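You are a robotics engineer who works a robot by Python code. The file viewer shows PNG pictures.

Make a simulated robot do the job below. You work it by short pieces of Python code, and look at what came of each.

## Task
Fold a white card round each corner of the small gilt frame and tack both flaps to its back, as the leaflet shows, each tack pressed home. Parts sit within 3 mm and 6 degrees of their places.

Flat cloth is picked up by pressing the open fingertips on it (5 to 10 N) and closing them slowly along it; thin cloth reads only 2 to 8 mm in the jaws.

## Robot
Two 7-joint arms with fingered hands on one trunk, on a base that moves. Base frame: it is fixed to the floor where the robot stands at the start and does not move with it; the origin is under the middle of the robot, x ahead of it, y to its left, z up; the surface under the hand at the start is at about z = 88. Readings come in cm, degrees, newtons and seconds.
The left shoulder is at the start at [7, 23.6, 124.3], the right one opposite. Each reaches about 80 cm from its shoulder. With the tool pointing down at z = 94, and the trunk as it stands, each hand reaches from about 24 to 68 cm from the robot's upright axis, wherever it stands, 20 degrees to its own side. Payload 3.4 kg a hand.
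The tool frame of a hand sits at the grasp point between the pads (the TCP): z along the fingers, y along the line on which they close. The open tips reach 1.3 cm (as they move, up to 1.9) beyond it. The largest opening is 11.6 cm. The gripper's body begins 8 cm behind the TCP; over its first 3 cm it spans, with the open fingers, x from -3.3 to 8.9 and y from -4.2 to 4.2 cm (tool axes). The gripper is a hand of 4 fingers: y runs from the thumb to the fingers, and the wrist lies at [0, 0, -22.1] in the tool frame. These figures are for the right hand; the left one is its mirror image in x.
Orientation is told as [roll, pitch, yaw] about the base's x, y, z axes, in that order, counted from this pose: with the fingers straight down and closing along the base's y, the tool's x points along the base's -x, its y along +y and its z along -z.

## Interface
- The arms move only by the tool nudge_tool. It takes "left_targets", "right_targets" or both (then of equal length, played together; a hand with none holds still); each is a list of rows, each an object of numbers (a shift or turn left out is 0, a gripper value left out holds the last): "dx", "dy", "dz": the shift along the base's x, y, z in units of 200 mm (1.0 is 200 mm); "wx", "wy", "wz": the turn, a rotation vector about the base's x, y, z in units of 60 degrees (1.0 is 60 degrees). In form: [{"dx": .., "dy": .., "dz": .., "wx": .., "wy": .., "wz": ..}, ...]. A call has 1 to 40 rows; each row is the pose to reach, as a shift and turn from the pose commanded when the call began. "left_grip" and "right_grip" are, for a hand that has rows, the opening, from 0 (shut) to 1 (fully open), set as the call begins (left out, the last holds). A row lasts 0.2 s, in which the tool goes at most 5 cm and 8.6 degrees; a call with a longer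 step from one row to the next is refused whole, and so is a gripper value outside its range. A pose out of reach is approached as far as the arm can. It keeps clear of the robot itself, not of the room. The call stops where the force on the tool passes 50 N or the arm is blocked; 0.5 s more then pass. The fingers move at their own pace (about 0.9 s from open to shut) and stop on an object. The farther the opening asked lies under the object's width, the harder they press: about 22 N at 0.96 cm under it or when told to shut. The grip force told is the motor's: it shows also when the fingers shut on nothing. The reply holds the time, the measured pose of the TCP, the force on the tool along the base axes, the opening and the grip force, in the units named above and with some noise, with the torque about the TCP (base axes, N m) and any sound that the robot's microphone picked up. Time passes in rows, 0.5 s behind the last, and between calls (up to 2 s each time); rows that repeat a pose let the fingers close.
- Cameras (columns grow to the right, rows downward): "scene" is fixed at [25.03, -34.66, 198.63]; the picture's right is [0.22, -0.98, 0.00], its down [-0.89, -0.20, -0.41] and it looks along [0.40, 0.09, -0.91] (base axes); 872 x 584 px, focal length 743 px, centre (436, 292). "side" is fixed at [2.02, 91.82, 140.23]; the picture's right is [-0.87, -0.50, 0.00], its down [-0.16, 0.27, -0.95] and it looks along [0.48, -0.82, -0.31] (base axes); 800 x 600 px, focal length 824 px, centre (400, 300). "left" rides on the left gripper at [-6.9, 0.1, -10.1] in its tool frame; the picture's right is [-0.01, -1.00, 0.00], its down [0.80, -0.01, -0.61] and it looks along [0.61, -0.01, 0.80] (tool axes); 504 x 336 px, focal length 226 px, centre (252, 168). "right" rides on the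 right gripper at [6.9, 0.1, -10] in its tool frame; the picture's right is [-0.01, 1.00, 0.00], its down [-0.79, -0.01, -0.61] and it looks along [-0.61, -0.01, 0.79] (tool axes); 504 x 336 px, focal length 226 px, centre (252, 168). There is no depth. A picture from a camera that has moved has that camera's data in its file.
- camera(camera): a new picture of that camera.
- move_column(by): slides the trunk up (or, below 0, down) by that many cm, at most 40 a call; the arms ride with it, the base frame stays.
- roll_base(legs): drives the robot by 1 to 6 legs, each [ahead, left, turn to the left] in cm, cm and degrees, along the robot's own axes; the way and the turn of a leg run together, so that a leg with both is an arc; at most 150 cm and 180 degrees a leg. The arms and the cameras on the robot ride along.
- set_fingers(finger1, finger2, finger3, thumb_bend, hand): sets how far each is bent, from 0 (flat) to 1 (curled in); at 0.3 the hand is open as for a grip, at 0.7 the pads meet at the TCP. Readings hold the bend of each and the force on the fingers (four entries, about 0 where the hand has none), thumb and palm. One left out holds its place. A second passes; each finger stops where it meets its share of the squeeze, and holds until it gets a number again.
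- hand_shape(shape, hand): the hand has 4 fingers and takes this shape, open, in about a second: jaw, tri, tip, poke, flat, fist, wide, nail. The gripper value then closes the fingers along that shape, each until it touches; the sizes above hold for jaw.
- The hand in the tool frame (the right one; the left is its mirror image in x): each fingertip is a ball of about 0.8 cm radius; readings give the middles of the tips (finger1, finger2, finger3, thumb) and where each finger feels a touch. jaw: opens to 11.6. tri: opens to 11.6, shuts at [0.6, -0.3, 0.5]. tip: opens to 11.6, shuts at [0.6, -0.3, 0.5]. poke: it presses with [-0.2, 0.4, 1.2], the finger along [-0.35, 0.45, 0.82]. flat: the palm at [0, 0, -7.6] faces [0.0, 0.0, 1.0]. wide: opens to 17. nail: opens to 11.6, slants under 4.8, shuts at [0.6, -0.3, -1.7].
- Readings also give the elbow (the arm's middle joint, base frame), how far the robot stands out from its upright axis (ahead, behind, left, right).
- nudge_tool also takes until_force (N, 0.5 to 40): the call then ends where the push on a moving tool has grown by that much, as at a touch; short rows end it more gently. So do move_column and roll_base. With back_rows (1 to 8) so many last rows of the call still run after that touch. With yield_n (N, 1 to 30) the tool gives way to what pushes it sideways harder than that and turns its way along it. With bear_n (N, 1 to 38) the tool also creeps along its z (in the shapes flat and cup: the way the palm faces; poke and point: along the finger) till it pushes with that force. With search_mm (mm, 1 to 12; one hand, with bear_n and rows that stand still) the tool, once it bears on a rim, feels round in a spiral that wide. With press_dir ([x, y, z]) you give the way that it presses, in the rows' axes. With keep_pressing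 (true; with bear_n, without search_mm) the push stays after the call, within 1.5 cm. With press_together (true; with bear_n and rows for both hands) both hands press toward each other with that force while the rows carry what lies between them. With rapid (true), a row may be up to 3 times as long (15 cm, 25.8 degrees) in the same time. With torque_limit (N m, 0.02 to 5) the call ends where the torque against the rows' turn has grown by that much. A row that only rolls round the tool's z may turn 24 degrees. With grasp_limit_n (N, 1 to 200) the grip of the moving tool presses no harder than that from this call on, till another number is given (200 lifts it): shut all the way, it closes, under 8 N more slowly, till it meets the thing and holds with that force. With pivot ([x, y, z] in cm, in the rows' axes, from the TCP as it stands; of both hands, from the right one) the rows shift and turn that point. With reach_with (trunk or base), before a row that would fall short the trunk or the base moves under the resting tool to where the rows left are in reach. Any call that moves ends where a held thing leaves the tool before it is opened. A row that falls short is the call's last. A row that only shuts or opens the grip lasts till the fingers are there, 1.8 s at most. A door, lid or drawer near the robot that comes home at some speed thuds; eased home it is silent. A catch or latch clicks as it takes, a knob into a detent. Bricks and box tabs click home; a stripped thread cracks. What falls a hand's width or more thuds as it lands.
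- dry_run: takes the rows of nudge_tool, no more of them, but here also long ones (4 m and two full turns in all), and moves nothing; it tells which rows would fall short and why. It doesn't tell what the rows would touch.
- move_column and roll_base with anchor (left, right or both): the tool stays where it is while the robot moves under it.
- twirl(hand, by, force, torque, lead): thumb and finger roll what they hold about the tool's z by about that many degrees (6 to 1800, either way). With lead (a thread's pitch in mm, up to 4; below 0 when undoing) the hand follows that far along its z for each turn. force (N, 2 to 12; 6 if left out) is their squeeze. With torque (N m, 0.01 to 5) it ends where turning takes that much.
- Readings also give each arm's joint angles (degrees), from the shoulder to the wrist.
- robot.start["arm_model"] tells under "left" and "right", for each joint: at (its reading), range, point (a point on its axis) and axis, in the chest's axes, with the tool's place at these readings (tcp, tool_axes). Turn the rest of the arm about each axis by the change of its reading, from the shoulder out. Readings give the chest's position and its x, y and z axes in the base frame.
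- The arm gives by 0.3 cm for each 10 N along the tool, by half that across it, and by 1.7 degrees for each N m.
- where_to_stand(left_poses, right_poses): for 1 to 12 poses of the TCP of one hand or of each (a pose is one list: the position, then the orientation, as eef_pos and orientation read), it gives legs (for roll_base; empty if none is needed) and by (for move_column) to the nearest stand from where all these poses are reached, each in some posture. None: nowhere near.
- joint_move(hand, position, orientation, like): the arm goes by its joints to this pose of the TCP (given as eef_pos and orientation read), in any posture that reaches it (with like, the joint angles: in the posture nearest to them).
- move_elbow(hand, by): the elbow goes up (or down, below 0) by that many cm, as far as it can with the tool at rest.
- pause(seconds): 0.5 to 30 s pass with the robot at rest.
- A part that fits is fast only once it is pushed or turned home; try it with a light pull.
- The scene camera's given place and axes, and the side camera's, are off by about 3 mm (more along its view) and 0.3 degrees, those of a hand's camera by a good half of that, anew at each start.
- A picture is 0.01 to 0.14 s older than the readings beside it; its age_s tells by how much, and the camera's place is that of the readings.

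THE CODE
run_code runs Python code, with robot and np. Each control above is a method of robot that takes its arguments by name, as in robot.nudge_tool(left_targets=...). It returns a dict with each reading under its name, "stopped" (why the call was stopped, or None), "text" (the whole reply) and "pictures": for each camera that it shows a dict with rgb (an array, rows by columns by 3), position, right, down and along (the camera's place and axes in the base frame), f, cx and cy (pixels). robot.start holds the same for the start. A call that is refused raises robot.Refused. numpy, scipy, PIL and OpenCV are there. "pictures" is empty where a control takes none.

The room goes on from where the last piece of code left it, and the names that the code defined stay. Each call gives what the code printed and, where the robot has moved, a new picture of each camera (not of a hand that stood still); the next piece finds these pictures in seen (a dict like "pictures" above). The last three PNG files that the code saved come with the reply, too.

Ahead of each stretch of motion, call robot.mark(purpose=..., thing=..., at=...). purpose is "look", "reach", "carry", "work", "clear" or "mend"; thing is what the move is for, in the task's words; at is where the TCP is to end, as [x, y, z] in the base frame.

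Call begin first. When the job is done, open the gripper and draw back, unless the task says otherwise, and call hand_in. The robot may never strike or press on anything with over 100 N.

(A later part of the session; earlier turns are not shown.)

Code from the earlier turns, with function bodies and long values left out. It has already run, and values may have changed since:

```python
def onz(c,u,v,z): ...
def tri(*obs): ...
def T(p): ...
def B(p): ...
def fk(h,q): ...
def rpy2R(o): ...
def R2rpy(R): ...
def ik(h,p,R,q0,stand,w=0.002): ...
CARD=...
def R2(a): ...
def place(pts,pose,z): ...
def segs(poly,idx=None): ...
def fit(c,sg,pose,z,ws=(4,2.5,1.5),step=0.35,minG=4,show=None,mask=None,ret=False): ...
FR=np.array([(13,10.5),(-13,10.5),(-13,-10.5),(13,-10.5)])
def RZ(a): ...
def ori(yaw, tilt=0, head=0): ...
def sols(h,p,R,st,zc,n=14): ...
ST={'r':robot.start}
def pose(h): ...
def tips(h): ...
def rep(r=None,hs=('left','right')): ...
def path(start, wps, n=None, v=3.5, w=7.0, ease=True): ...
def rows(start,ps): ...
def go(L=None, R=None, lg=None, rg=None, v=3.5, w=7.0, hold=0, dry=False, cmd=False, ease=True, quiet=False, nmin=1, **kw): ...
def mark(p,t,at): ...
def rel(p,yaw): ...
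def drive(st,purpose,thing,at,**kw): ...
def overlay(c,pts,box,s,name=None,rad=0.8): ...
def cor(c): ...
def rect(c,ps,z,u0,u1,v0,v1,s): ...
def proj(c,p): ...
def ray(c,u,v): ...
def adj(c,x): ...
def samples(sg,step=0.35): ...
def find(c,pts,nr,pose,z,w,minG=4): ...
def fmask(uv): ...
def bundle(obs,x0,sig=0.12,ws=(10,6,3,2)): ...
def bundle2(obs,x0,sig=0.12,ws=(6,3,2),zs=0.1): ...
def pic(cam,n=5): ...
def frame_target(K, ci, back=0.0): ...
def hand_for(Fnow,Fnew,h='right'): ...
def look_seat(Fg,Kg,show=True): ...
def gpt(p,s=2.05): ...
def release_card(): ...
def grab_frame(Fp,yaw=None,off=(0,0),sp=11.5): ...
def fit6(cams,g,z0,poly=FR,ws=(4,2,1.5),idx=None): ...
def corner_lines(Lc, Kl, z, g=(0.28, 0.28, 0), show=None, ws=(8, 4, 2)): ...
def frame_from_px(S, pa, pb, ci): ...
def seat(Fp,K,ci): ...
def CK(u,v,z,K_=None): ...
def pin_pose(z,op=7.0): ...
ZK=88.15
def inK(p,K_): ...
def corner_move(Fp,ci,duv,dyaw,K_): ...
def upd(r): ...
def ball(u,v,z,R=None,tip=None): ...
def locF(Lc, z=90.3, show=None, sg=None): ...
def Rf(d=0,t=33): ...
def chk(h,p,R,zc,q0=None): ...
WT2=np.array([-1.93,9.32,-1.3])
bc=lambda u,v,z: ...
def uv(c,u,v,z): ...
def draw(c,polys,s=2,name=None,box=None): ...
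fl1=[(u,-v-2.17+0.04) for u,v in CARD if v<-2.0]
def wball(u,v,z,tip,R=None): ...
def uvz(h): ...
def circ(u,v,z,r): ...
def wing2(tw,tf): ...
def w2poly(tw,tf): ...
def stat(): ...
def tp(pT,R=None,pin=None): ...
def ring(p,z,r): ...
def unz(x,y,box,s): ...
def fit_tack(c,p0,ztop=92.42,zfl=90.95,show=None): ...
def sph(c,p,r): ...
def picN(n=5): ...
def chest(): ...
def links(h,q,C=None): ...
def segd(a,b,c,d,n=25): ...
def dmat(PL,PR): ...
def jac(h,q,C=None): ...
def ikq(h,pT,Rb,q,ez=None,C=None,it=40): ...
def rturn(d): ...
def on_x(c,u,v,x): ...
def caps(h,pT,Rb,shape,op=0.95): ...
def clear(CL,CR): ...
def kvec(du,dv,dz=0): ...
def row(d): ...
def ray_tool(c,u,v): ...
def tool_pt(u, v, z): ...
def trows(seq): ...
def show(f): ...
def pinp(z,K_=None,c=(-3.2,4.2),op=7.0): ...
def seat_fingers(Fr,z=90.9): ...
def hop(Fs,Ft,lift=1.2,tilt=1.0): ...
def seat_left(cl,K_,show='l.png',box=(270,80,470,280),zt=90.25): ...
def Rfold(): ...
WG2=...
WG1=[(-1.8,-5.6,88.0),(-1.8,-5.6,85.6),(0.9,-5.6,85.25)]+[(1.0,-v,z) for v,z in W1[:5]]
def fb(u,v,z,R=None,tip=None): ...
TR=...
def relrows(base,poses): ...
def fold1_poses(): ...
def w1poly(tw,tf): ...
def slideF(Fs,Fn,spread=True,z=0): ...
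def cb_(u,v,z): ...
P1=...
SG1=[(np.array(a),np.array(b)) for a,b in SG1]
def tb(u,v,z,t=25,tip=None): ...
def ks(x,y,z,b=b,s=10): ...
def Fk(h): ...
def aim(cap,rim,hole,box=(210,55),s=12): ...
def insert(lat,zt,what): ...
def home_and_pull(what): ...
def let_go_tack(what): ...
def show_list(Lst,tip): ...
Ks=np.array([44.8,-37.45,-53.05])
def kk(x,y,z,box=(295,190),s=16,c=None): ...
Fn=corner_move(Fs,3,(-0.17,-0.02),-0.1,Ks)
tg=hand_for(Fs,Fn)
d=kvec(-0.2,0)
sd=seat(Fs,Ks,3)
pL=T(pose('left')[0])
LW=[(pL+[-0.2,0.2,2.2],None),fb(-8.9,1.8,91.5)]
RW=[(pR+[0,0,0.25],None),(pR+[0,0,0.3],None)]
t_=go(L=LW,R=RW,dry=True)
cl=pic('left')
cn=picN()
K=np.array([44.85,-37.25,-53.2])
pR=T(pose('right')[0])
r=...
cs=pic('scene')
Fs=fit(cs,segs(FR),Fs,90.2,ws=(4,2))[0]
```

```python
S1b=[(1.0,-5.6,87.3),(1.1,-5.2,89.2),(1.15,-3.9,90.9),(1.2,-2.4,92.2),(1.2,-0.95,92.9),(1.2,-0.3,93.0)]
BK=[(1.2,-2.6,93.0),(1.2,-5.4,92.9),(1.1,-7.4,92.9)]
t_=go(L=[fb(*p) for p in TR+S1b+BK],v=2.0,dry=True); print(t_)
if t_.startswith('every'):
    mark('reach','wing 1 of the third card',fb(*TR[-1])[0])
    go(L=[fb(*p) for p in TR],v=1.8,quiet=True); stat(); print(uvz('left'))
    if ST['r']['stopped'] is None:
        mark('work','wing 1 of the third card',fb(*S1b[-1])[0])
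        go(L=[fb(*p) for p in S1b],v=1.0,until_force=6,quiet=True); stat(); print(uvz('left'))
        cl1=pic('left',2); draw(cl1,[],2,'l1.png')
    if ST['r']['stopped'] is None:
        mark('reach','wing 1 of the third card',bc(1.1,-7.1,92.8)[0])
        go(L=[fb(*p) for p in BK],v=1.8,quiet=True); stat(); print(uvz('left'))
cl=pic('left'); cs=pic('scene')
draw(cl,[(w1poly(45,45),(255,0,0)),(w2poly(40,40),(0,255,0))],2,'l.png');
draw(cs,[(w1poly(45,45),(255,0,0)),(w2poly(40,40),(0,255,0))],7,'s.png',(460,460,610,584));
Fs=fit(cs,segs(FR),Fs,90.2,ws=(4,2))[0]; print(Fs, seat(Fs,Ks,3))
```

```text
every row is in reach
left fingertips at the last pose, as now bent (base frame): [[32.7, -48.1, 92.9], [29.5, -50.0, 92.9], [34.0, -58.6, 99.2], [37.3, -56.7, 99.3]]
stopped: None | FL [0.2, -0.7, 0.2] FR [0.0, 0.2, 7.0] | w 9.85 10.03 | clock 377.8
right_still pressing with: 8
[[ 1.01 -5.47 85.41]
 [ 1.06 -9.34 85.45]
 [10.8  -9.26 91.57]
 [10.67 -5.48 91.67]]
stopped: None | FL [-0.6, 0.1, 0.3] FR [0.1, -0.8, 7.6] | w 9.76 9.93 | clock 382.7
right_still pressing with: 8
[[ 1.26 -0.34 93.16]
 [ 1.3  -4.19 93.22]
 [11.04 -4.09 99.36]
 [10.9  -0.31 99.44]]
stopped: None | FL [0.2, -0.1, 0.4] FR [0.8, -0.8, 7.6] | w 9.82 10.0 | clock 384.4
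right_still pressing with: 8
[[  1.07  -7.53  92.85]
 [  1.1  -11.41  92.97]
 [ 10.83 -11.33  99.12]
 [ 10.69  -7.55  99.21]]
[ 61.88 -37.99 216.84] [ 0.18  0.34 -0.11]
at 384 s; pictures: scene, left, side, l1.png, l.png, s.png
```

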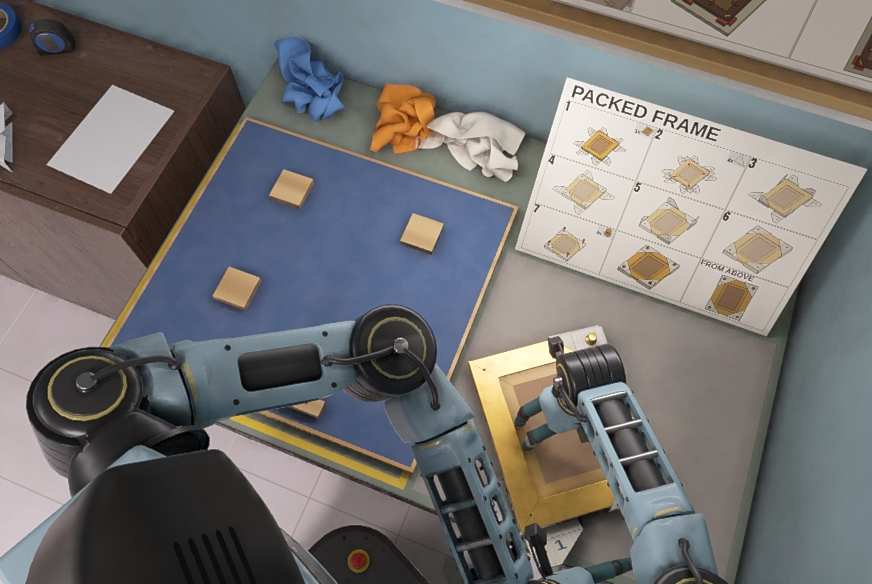

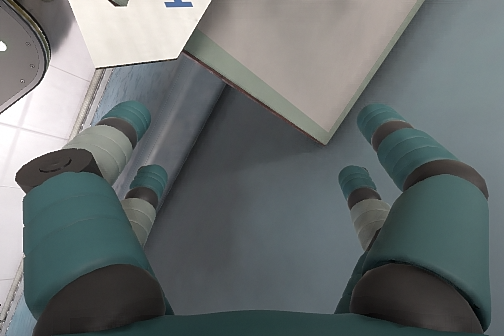

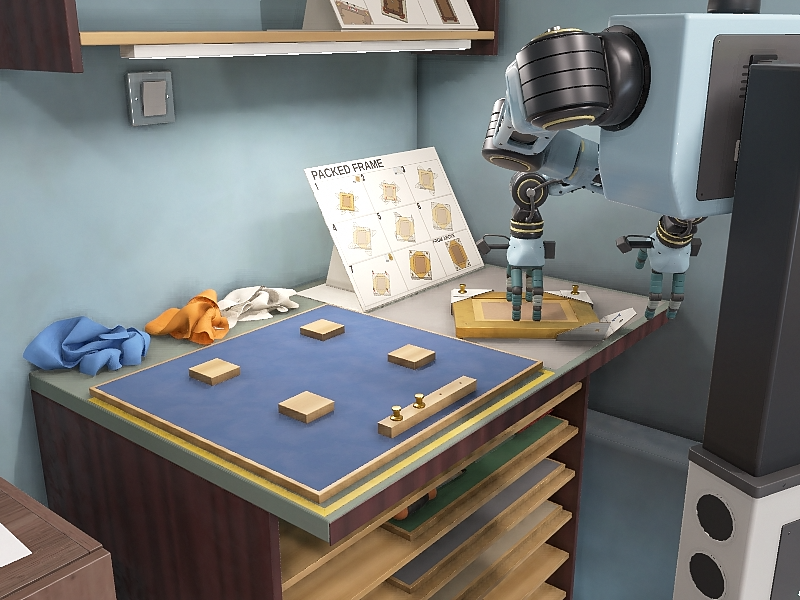

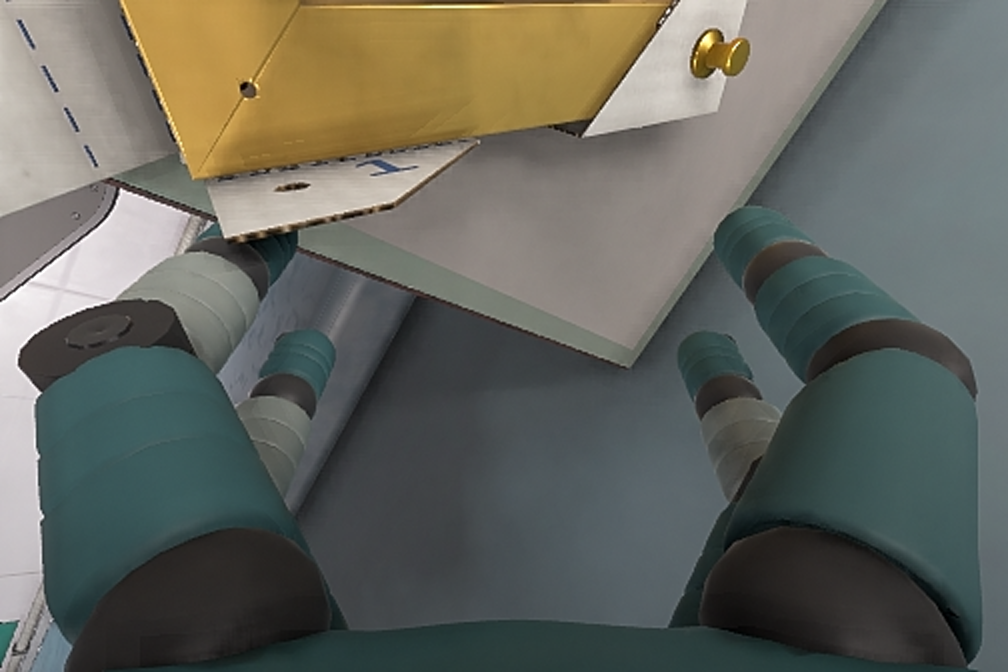

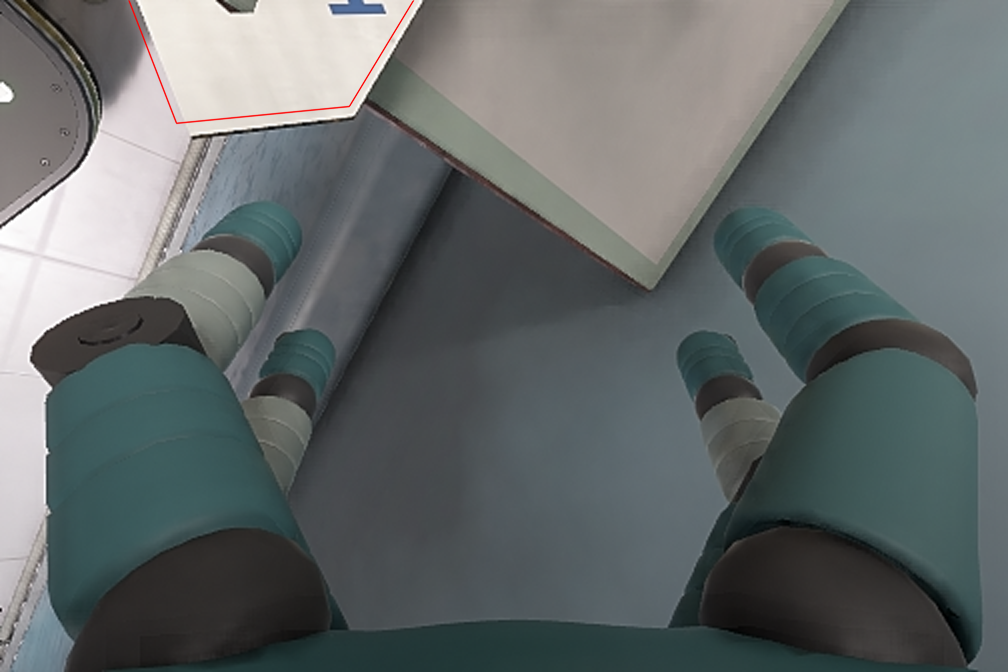

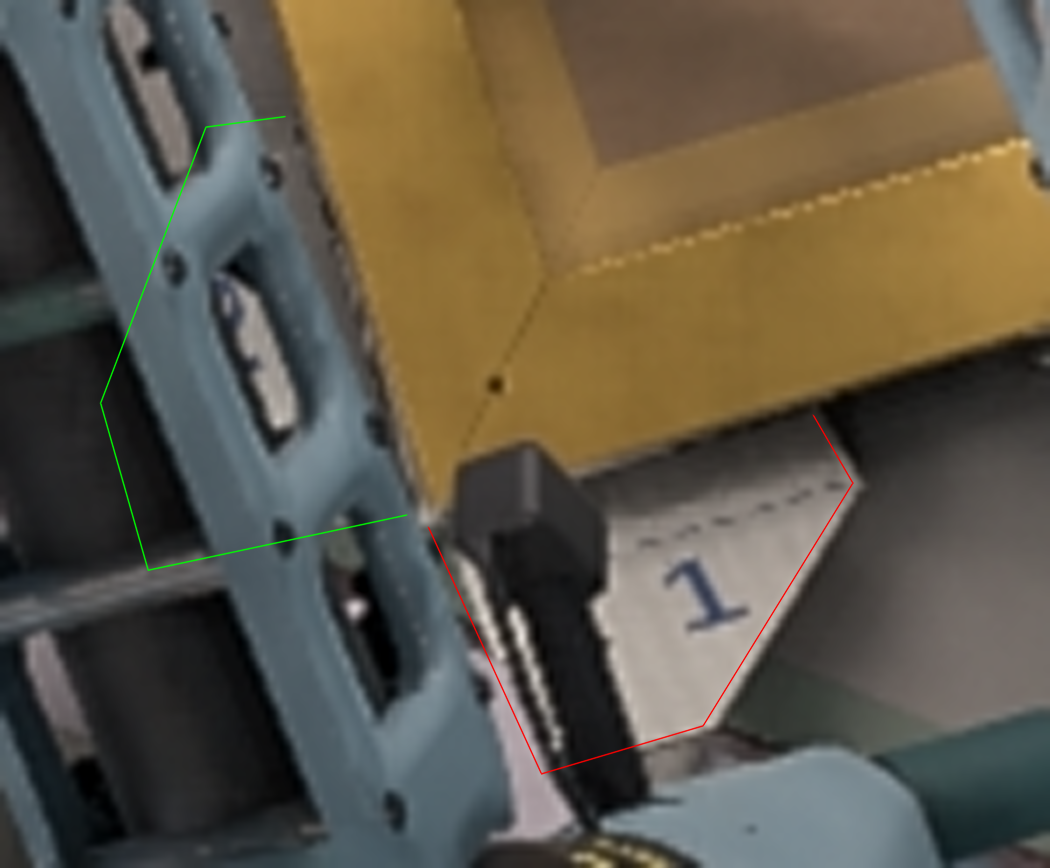

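```python
Rc=Rf(0,25)
w0=bc(1.15,-7.2,92.8)
mark('reach','wing 1 of the third card',w0[0])
go(L=[w0],lg=0.4,grasp_limit_n=12,v=1.6,hold=2,quiet=True); stat()
ft=np.array(ST['r']['left_fingertips'][0]); print(ft,uvz('left'))
def cb_(u,v,z): return fb(u,v,z,Rc,ft)
P1b=[(1.15,v,z) for _,v,z in P1[:-2]]+[(1.15,2.4,92.35),(1.15,2.9,91.6)]
t_=go(L=[cb_(*p) for p in P1b],dry=True); print(t_)
if t_.startswith('every') and ft[1]<1.3:
    mark('work','wing 1 of the third card',cb_(*P1b[-1])[0])
    go(L=[cb_(*p) for p in P1b],v=1.0,until_force=5,quiet=True); stat(); print(uvz('left'),ST['r']['left_fingertips'])
cl=pic('left'); cs=pic('scene')
draw(cl,[([CK(u,v,90.45) for u,v in fl1],(255,0,0))],2,'l.png');
Fs=fit(cs,segs(FR),Fs,90.2,ws=(4,2))[0]; print(Fs,seat(Fs,Ks,3))
```

```text
stopped: None | FL [0.6, -0.9, -0.6] FR [1.5, -1.4, 6.2] | w 4.11 10.07 | clock 386.7
right_still pressing with: 8
[-1.85  3.13  0.47] [[ -0.95  -7.37  91.63]
 [ -0.73 -11.07  91.65]
 [  4.98 -11.13  94.48]
 [  4.22  -7.3   94.06]]
every row is in reach
left fingertips at the last pose, as now bent (base frame): [[42.0, -43.4, 91.8], [38.7, -45.2, 91.8], [41.3, -50.2, 94.4], [44.3, -47.7, 94.0]]
[ 61.9  -38.01 216.99] [0.23 0.32 0.04]
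at 388 s; pictures: scene, left, side, l.png
```

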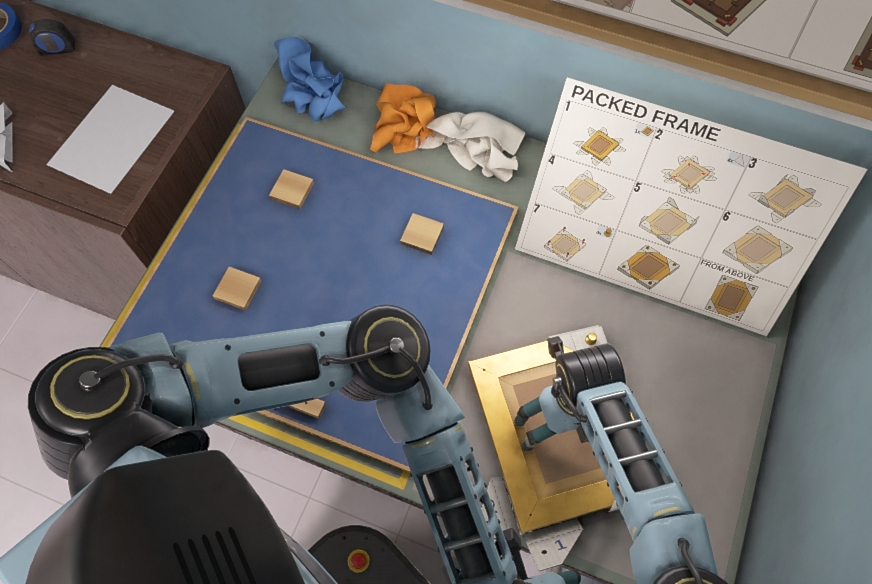

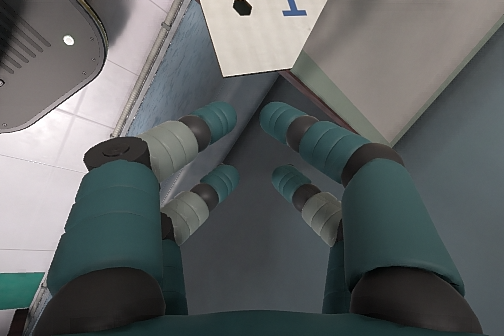

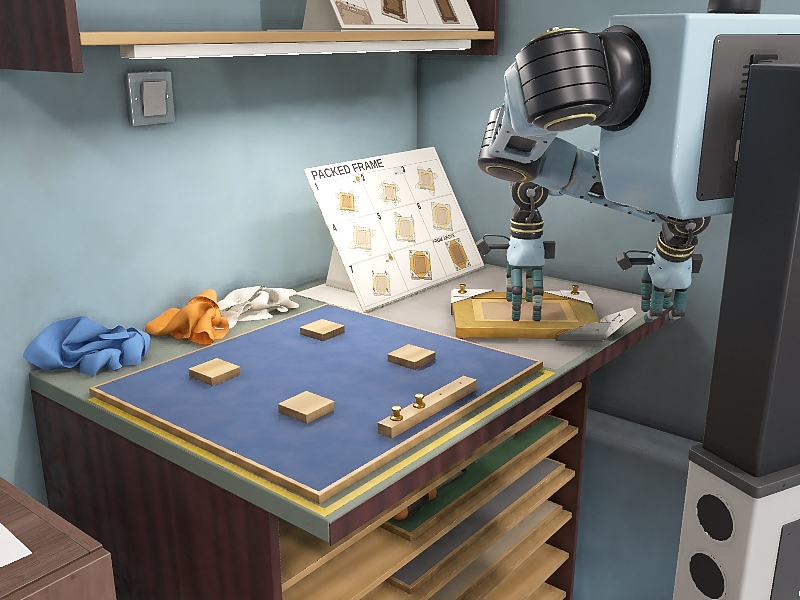

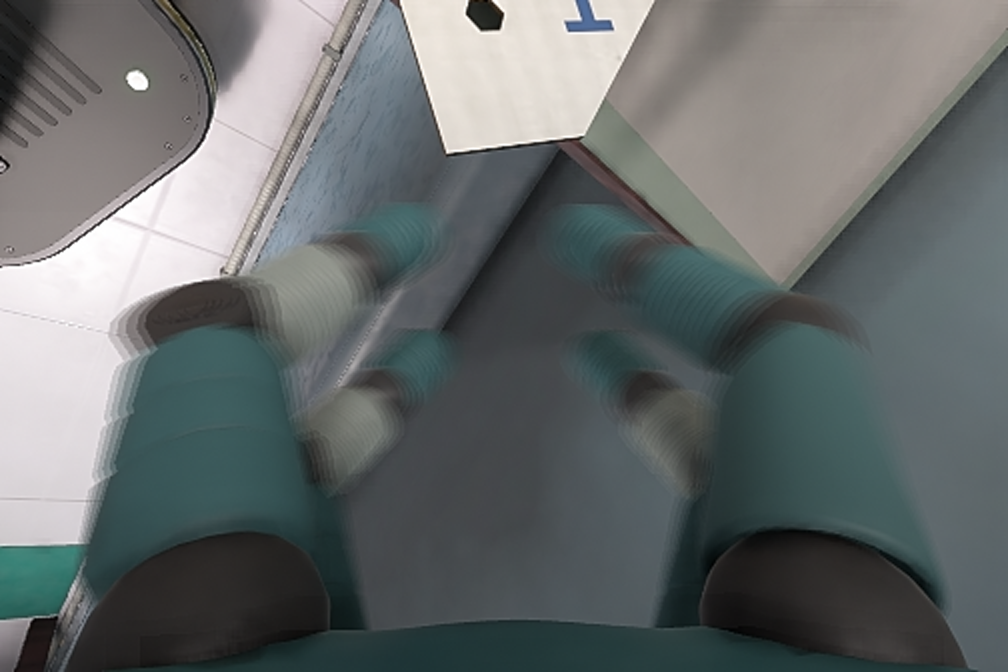

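```python
r=robot.camera(camera='left'); print({k:v for k,v in r.items() if k!='pictures'})
cl=pic('left',3); draw(cl,[(w1poly(44,44),(255,0,0))],2,'l.png');
```

```text
{'stopped': None, 'text': 'taken', 'taken': ''}
at 388 s; pictures: l.png
```

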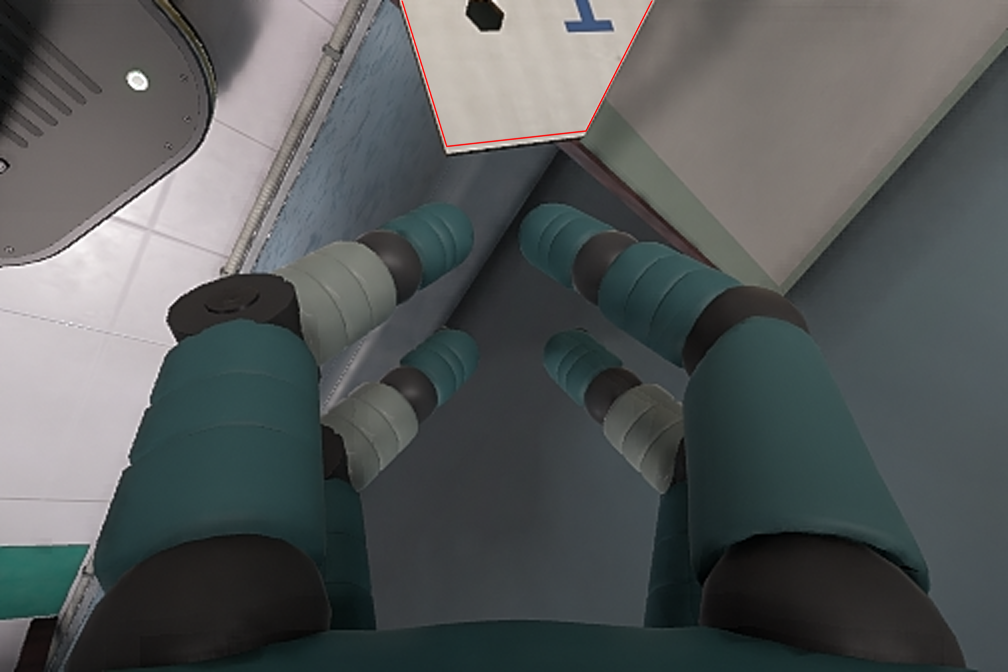

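```python
ft=np.array([-1.9,1.0,0.5])
mark('work','wing 1 of the third card',cb_(*P1b[-1])[0])
go(L=[cb_(1.15,-6.6,92.7)],lg=0.4,grasp_limit_n=200,v=0.6,quiet=True); stat()
ft=np.array(ST['r']['left_fingertips'][0]); print(ft,uvz('left'))
t_=go(L=[cb_(*p) for p in P1b],dry=True); print(t_)
if t_.startswith('every') and ft[1]<1.3:
    go(L=[cb_(*p) for p in P1b],v=1.0,until_force=5,quiet=True); stat(); print(uvz('left'),ST['r']['left_fingertips'])
cl=pic('left'); cs=pic('scene')
draw(cl,[([CK(u,v,90.45) for u,v in fl1],(255,0,0))],2,'l.png');
Fs=fit(cs,segs(FR),Fs,90.2,ws=(4,2))[0]; print(Fs,seat(Fs,Ks,3))
```

```text
stopped: None | FL [-0.3, -0.1, -0.9] FR [0.6, 0.1, 6.9] | w 0.36 9.96 | clock 389.2
right_still pressing with: 8
[-1.9   0.95  0.41] [[  1.18  -6.37  92.89]
 [  1.17 -10.18  92.73]
 [  2.87 -10.18  93.73]
 [  2.98  -6.38  93.64]]
every row is in reach
left fingertips at the last pose, as now bent (base frame): [[41.7, -43.3, 91.5], [38.3, -45.1, 91.5], [39.1, -46.6, 92.4], [42.5, -44.9, 92.3]]
stopped: None | FL [0.0, -0.9, 1.3] FR [0.9, -0.4, 7.9] | w 0.3 9.97 | clock 394.1
right_still pressing with: 8
[[ 1.23  2.85 91.53]
 [ 1.17 -0.96 91.36]
 [ 2.87 -0.98 92.35]
 [ 3.03  2.82 92.27]] [[-1.9, 0.95, 0.41], [1.91, 1.04, 0.56], [1.92, -0.92, 0.37], [-1.88, -1.0, 0.49]]
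[ 61.89 -37.95 216.76] [ 0.13  0.39 -0.19]
at 394 s; pictures: scene, left, side, l.png
```

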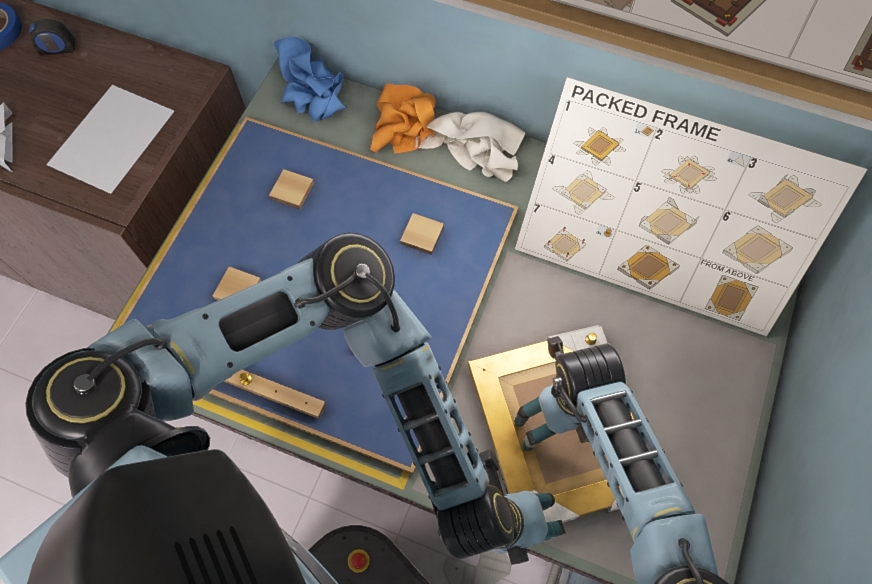

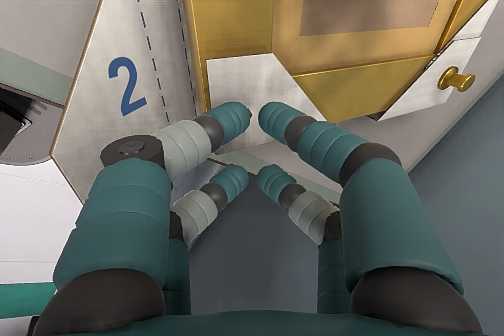

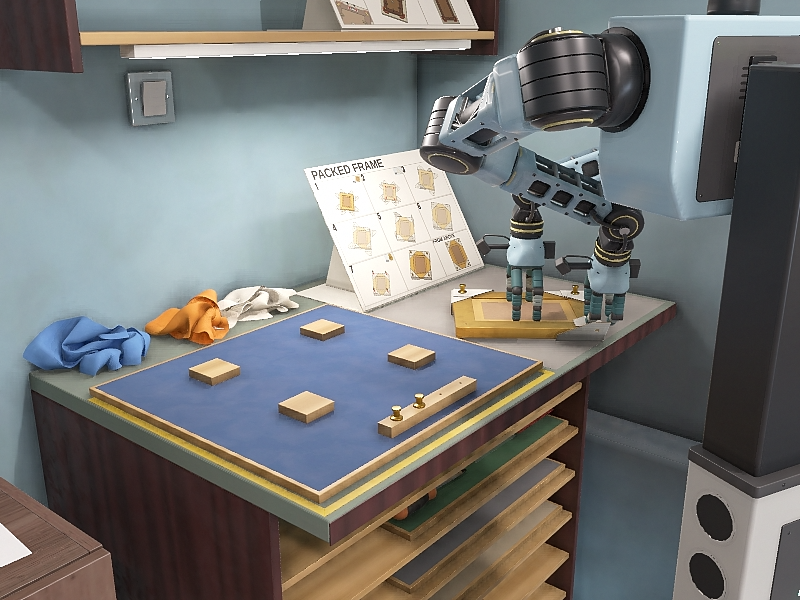

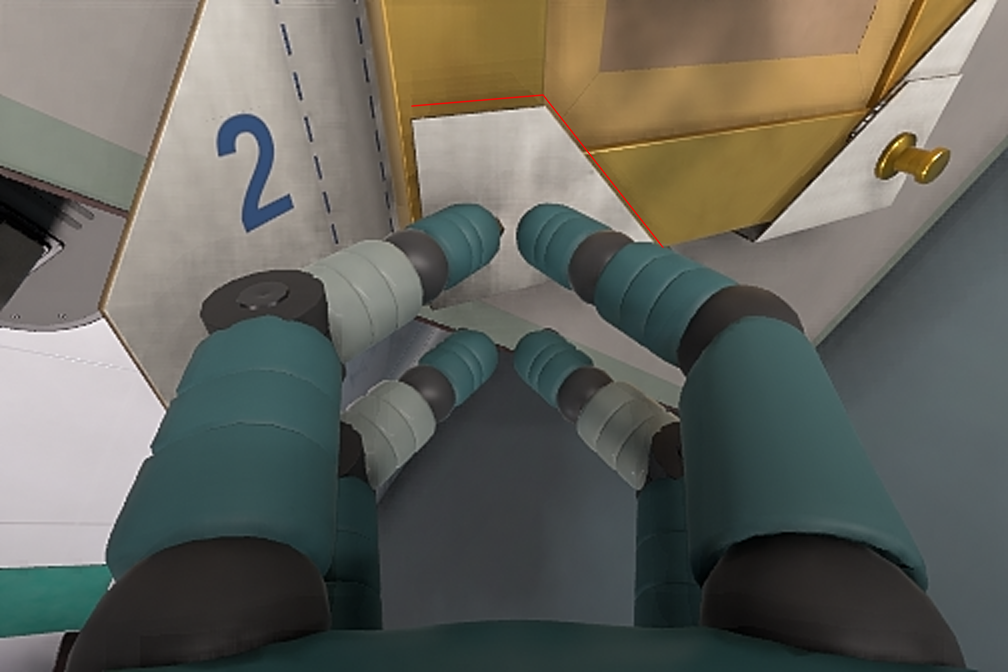

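```python
Rw_=ori(K[2]+135,2,K[2]+45)
mark('work','flap 1 of the third card',T(pose('left')[0]))
d=kvec(0,-0.05,-0.2)
r=robot.nudge_tool(left_targets=[row(d*.5),row(d),row(d)],bear_n=4,press_dir=[0,0,-1],keep_pressing=True); upd(r); stat(); print(uvz('left'))
pR=T(pose('right')[0]); ph=wball(6.9,1.95,93.9,WT2)
RW=[(pR+[0,0,1.7],None),((pR+ph)/2+[0.5,0,1.2],ori(150)),(ph,Rw_)]
t_=go(R=RW,dry=True,w=8); print(t_,ph)
pL,RL=pose('left'); CL_=caps('left',T(pL),RL,'jaw')
for y_ in (200,170,140,110,82): print(y_,clear(CL_,caps('right',ph,ori(y_),'jaw',5.8)))
if t_.startswith('every'):
    mark('reach','flap 1 of the third card',wball(6.75,1.8,91.35,WT2))
    go(R=RW,v=2,w=8,quiet=True); stat()
    if ST['r']['stopped'] is None:
        r=robot.hand_shape(shape='wide',hand='right'); upd(r); stat()
    print(uvz('right'),T(np.array(ST['r']['right_elbow'])))
cl=pic('left')
Kf=fit(cl,SG1,K,90.45,ws=(12,6,3,2),mask=fmask,step=0.2); print(Kf); Kf=Kf[0]
print(inK(B(np.r_[Kf[:2],0]),K))
cs=pic('scene'); Fs=fit(cs,segs(FR),Fs,90.2,ws=(4,2))[0]; print(Fs,seat(Fs,Kf,3),seat(Fs,Ks,3))
draw(cl,[([CK(u,v,90.45,Kf) for u,v in fl1],(255,0,0)),([CK(6.75,1.8,90.45,Kf)],(0,255,0))],2,'l.png');
```

```text
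stopped: None | FL [0.1, -0.1, 1.5] FR [-0.5, -1.2, 8.0] | w 0.33 9.98 | clock 395.3
left_still pressing with: 4
right_still pressing with: 8
[[ 1.01  2.81 91.44]
 [ 0.99 -1.06 91.27]
 [ 2.69 -1.08 92.26]
 [ 2.85  2.72 92.18]]
every row is in reach
right fingertips at the last pose, as now bent (base frame): [[45.9, -53.5, 91.9], [47.0, -49.8, 91.9], [58.1, -53.3, 92.2], [57.0, -56.9, 92.2]] [ 59.53 -44.85  92.93]
200 (np.float64(3.5), 'f', 'f')
170 (np.float64(6.5), 'f', 'f')
140 (np.float64(7.5), 'f', 'f')
110 (np.float64(4.6), 'f', 'f')
82 (np.float64(2.5), 'f', 'f')
stopped: None | FL [0.1, -0.2, 5.2] FR [-0.4, 0.2, -0.2] | w 0.34 9.96 | clock 399.9
left_still pressing with: 4
stopped: None | FL [-0.3, 0.5, 4.9] FR [0.0, 0.8, -1.1] | w 0.35 16.69 | clock 400.8
left_still pressing with: 4
[[ 9.7  -0.74 93.42]
 [ 6.96  1.82 93.62]
 [20.12 15.06 94.03]
 [22.71 12.34 94.05]] [ 32.12 -57.16 123.73]
(array([ 44.69, -37.41, -52.64]), 49, 49, 0.1)
[ 0.03 -0.23  0.  ]
[ 61.96 -37.99 217.19] [ 0.41  0.4  -0.16] [0.3  0.34 0.24]
at 401 s; pictures: scene, right, side, l.png
```

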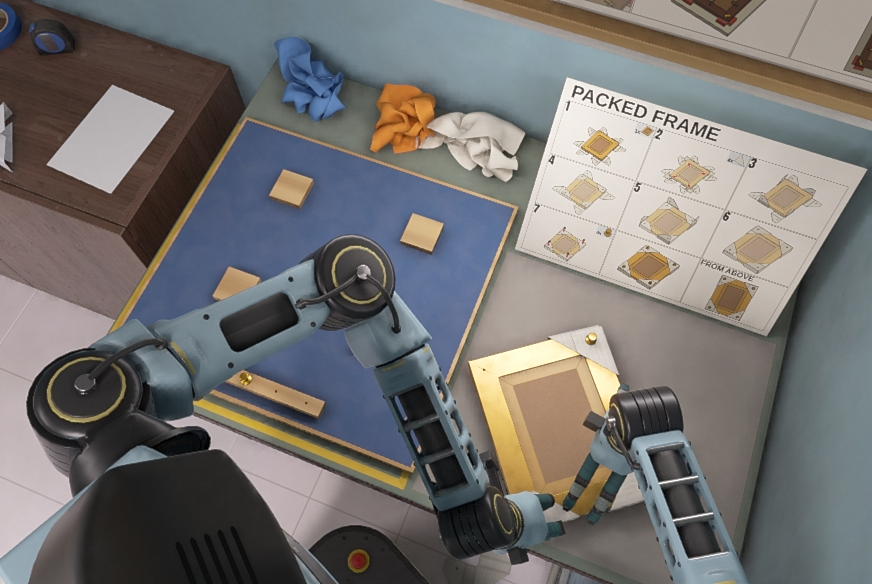

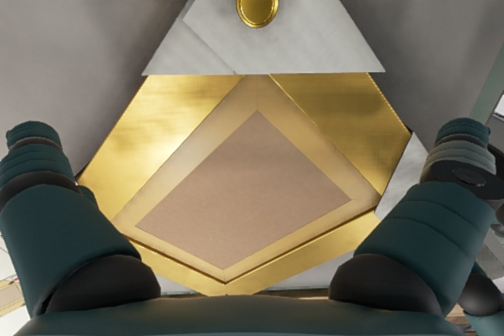

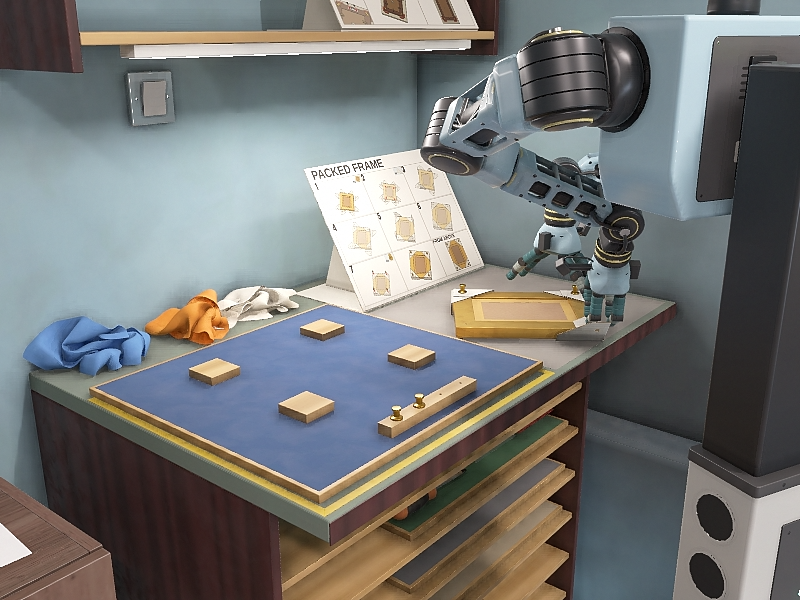

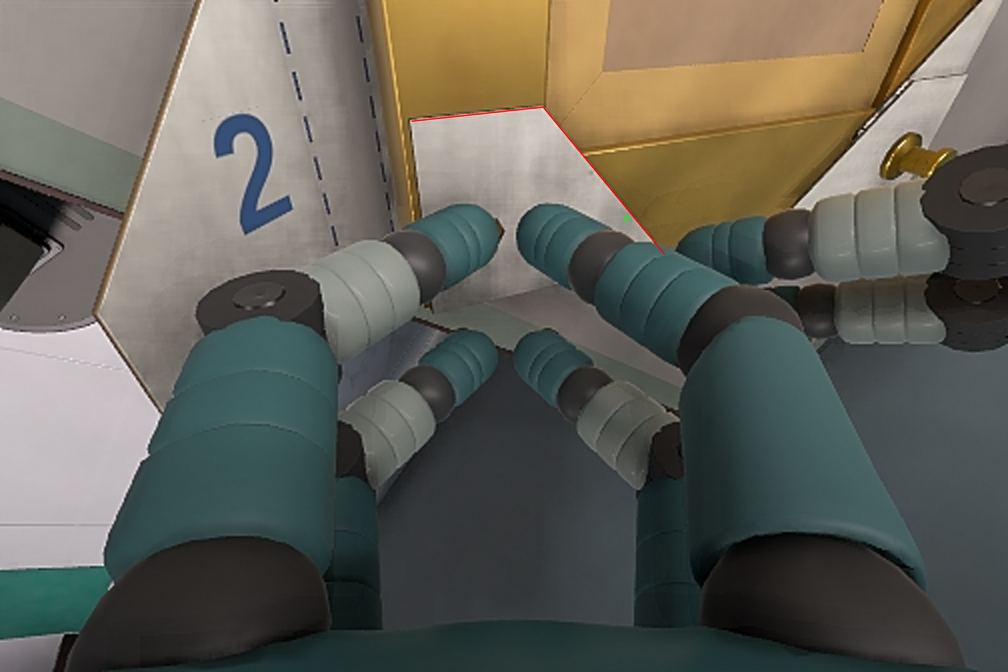

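```python
K=Kf; Rw_=ori(K[2]+135,2,K[2]+45); Rc=Rf(0,25)
p3=wball(6.7,1.55,91.35,WT2)
mark('work','flap 1 of the third card',p3)
go(R=[(wball(6.7,1.55,92.3,WT2),Rw_),(p3,Rw_)],v=1.0,quiet=True); stat()
r=robot.nudge_tool(right_targets=[{}]*3,bear_n=6,keep_pressing=True); upd(r); stat(); print(uvz('right'),T(np.array(r['right_elbow'])),r.get('right_touch'))
ur=uvz('right')[1]
A2=[tb(3.0,2.6,93.9),tb(0.3,1.8,96.0,28),tb(-5.5,1.3,95.6,33),tb(-7.9,1.2,93.9,35),tb(-7.9,1.2,91.9,35)]
t_=go(L=A2,dry=True); print(t_)
if t_.startswith('every') and ur[2]<91.6 and ur[0]+ur[1]<8.7:
    mark('reach','wing 2 of the third card',A2[-1][0])
    go(L=A2,v=2.2,quiet=True); stat(); print(uvz('left'),ST['r']['left_fingertips'],uvz('right'))
cl=pic('left')
draw(cl,[([CK(u,v,90.45) for u,v in fl1],(255,0,0)),(w2poly(38,38),(0,255,0))],2,'l.png');
cs=pic('scene',10); draw(cs,[(w2poly(38,38),(0,255,0))],10,'s.png',(465,470,575,560));
```

```text
stopped: None | FL [-0.1, -0.8, 4.8] FR [-0.2, 1.2, -0.4] | w 0.29 16.64 | clock 402.3
left_still pressing with: 4
stopped: None | FL [0.1, -0.1, 4.9] FR [0.6, 0.0, 3.0] | w 0.3 16.64 | clock 403.6
left_still pressing with: 4
right_still pressing with: 6
[[ 9.17 -1.19 90.98]
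 [ 6.43  1.47 91.25]
 [19.91 14.7  91.58]
 [22.43 11.83 91.34]] [ 32.18 -56.76 122.79] [None, [-1.77, 9.66, -0.9], None, None]
every row is in reach
left fingertips at the last pose, as now bent (base frame): [[35.1, -34.8, 90.7], [31.8, -36.6, 90.7], [32.5, -38.0, 91.9], [35.9, -36.2, 91.8]]
stopped: None | FL [0.6, -0.3, -0.2] FR [0.1, -0.2, 4.8] | w 0.35 16.64 | clock 406.1
right_still pressing with: 6
[[-9.79  1.28 90.74]
 [-9.57 -2.57 90.62]
 [-8.07 -2.58 91.89]
 [-7.94  1.22 91.84]] [[-1.94, 1.15, 0.33], [1.91, 1.04, 0.56], [1.92, -0.92, 0.37], [-1.88, -1.0, 0.49]] [[ 9.15 -1.23 91.01]
 [ 6.36  1.45 91.14]
 [19.8  14.72 91.47]
 [22.34 11.86 91.24]]
at 406 s; pictures: scene, right, left, side, l.png, s.png
```

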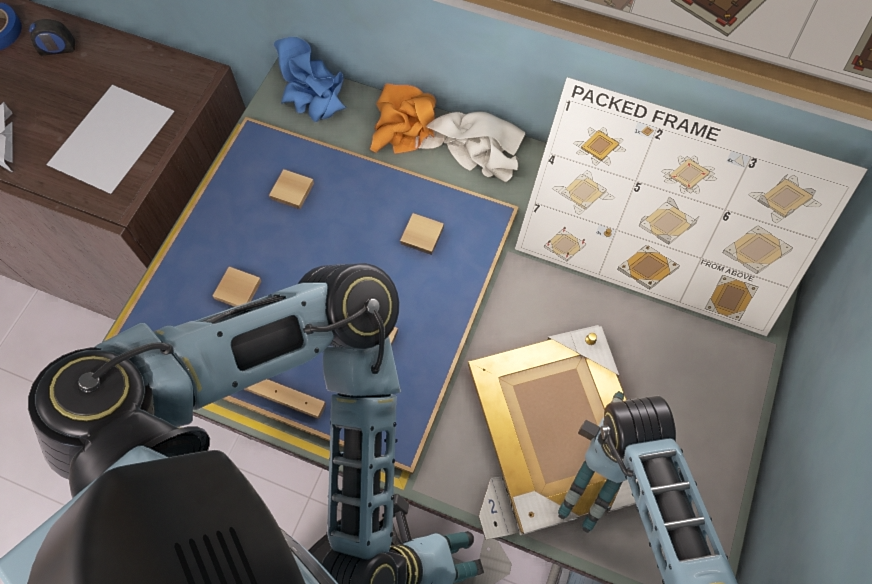

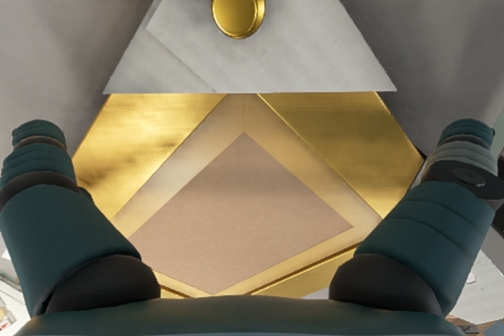

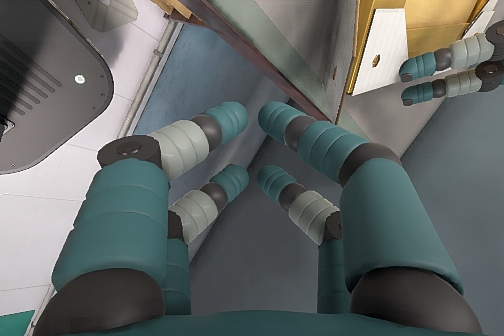

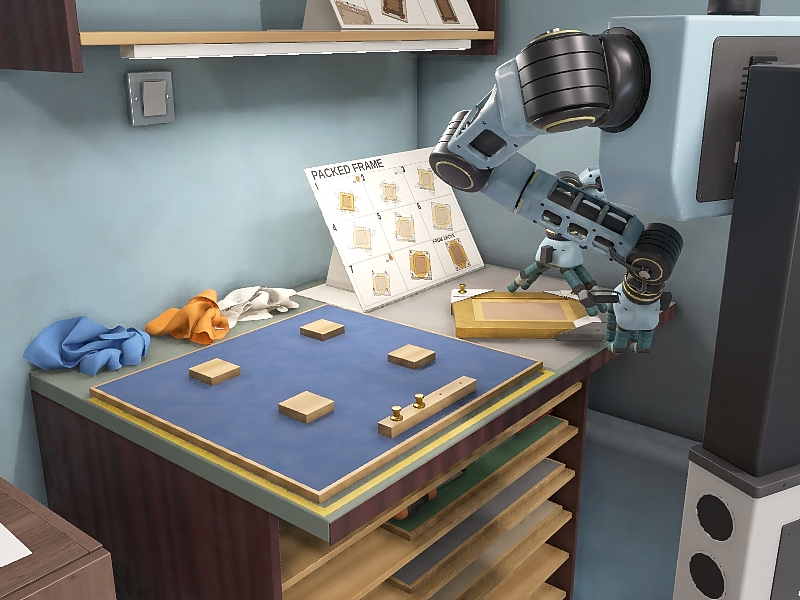

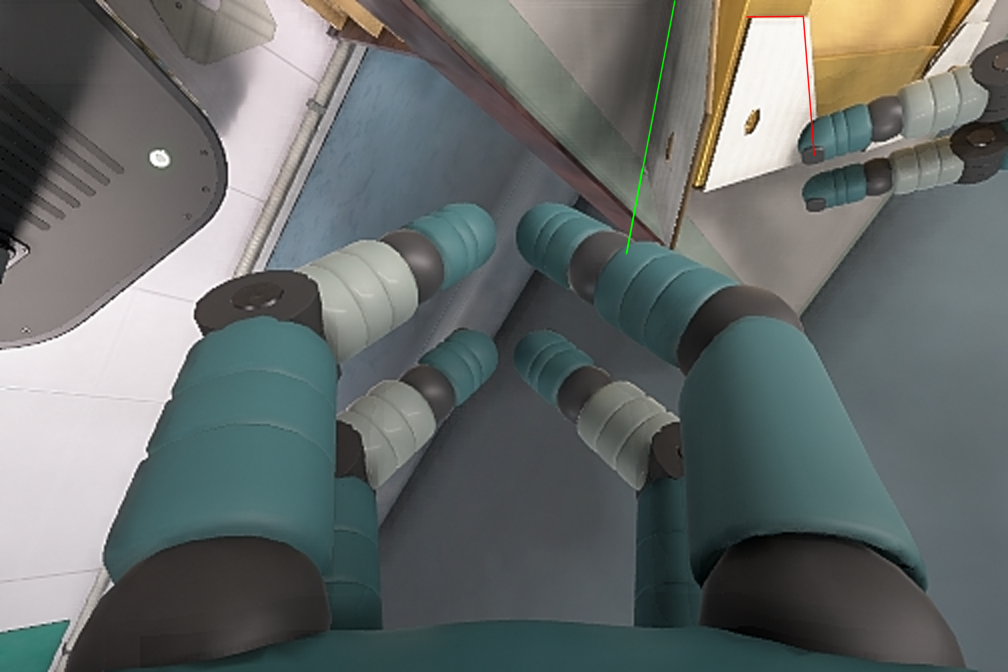

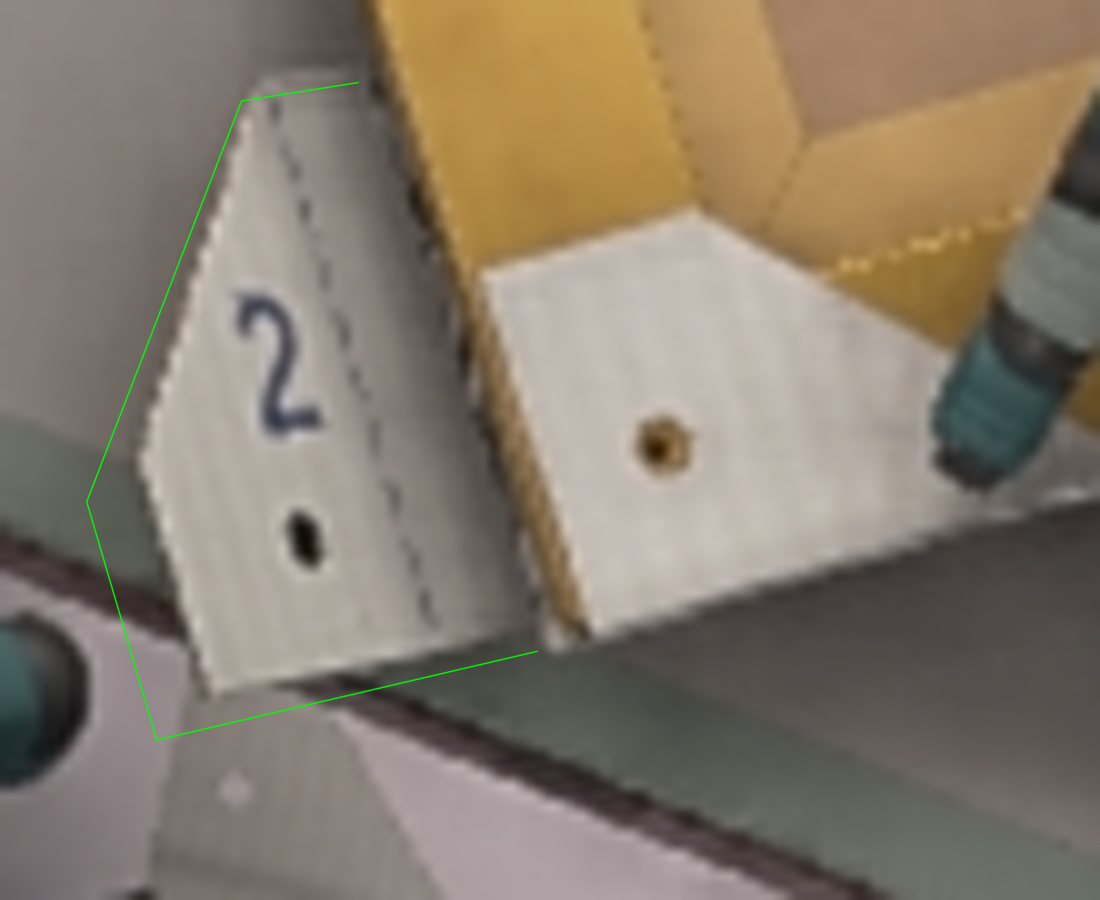

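```python
b=(465,470)
def ks(x,y,z,b=b,s=10): return inK(onz(cs,*unz(x,y,b,s),z),K)[:2].round(2)
print('hole2',ks(305,541,91.2),'hole1',ks(664,445,90.45),'frame hole',ks(657,447,90.25))
print('wing tip',ks(212,695,93.3),ks(143,460,93.3),'outer crease',ks(437,655,89.65),'flap',ks(484,272,90.45),ks(697,208,90.45),ks(593,638,90.45))
cn=picN()
for c_,nm in ((cl,'cal'),(cn,'near')):
    p_,e_=tri((c_,*unz(672,249,(0,0),2)),(cs,*unz(212,695,b,10))); print(nm,'wing tip',inK(p_,K).round(2),e_)
    print(nm,'hole1',inK(onz(c_,*unz(752,122,(0,0),2),90.45),K).round(2))
print('thumb by scene',inK(onz(cs,*unz(5,700,b,10),91.84),K))
draw(cs,[([CK(*t) for t in [uvz('left')[3]]],(255,0,0)),([CK(*t) for t in [uvz('left')[2]]],(255,0,0)),([CK(*t) for t in [uvz('right')[1]]],(255,0,0))],8,'s.png',(440,480,600,584));
```

```text
hole2 [-3.    2.43] hole1 [2.33 2.36] frame hole [2.26 2.37]
wing tip [-5.05  0.68] [-5.03  3.87] outer crease [-1.53  0.6 ] flap [0.64 5.31] [3.85 5.32] [0.54 0.16]
cal wing tip [-5.09  0.63 93.5 ] [0.05, 0.05]
cal hole1 [ 2.57  2.15 90.45]
near wing tip [-4.98  0.78 93.34] [0.12, 0.12]
near hole1 [ 2.51  2.65 90.45]
thumb by scene [-7.67  1.51 91.84]
at 406 s; pictures: s.png
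```

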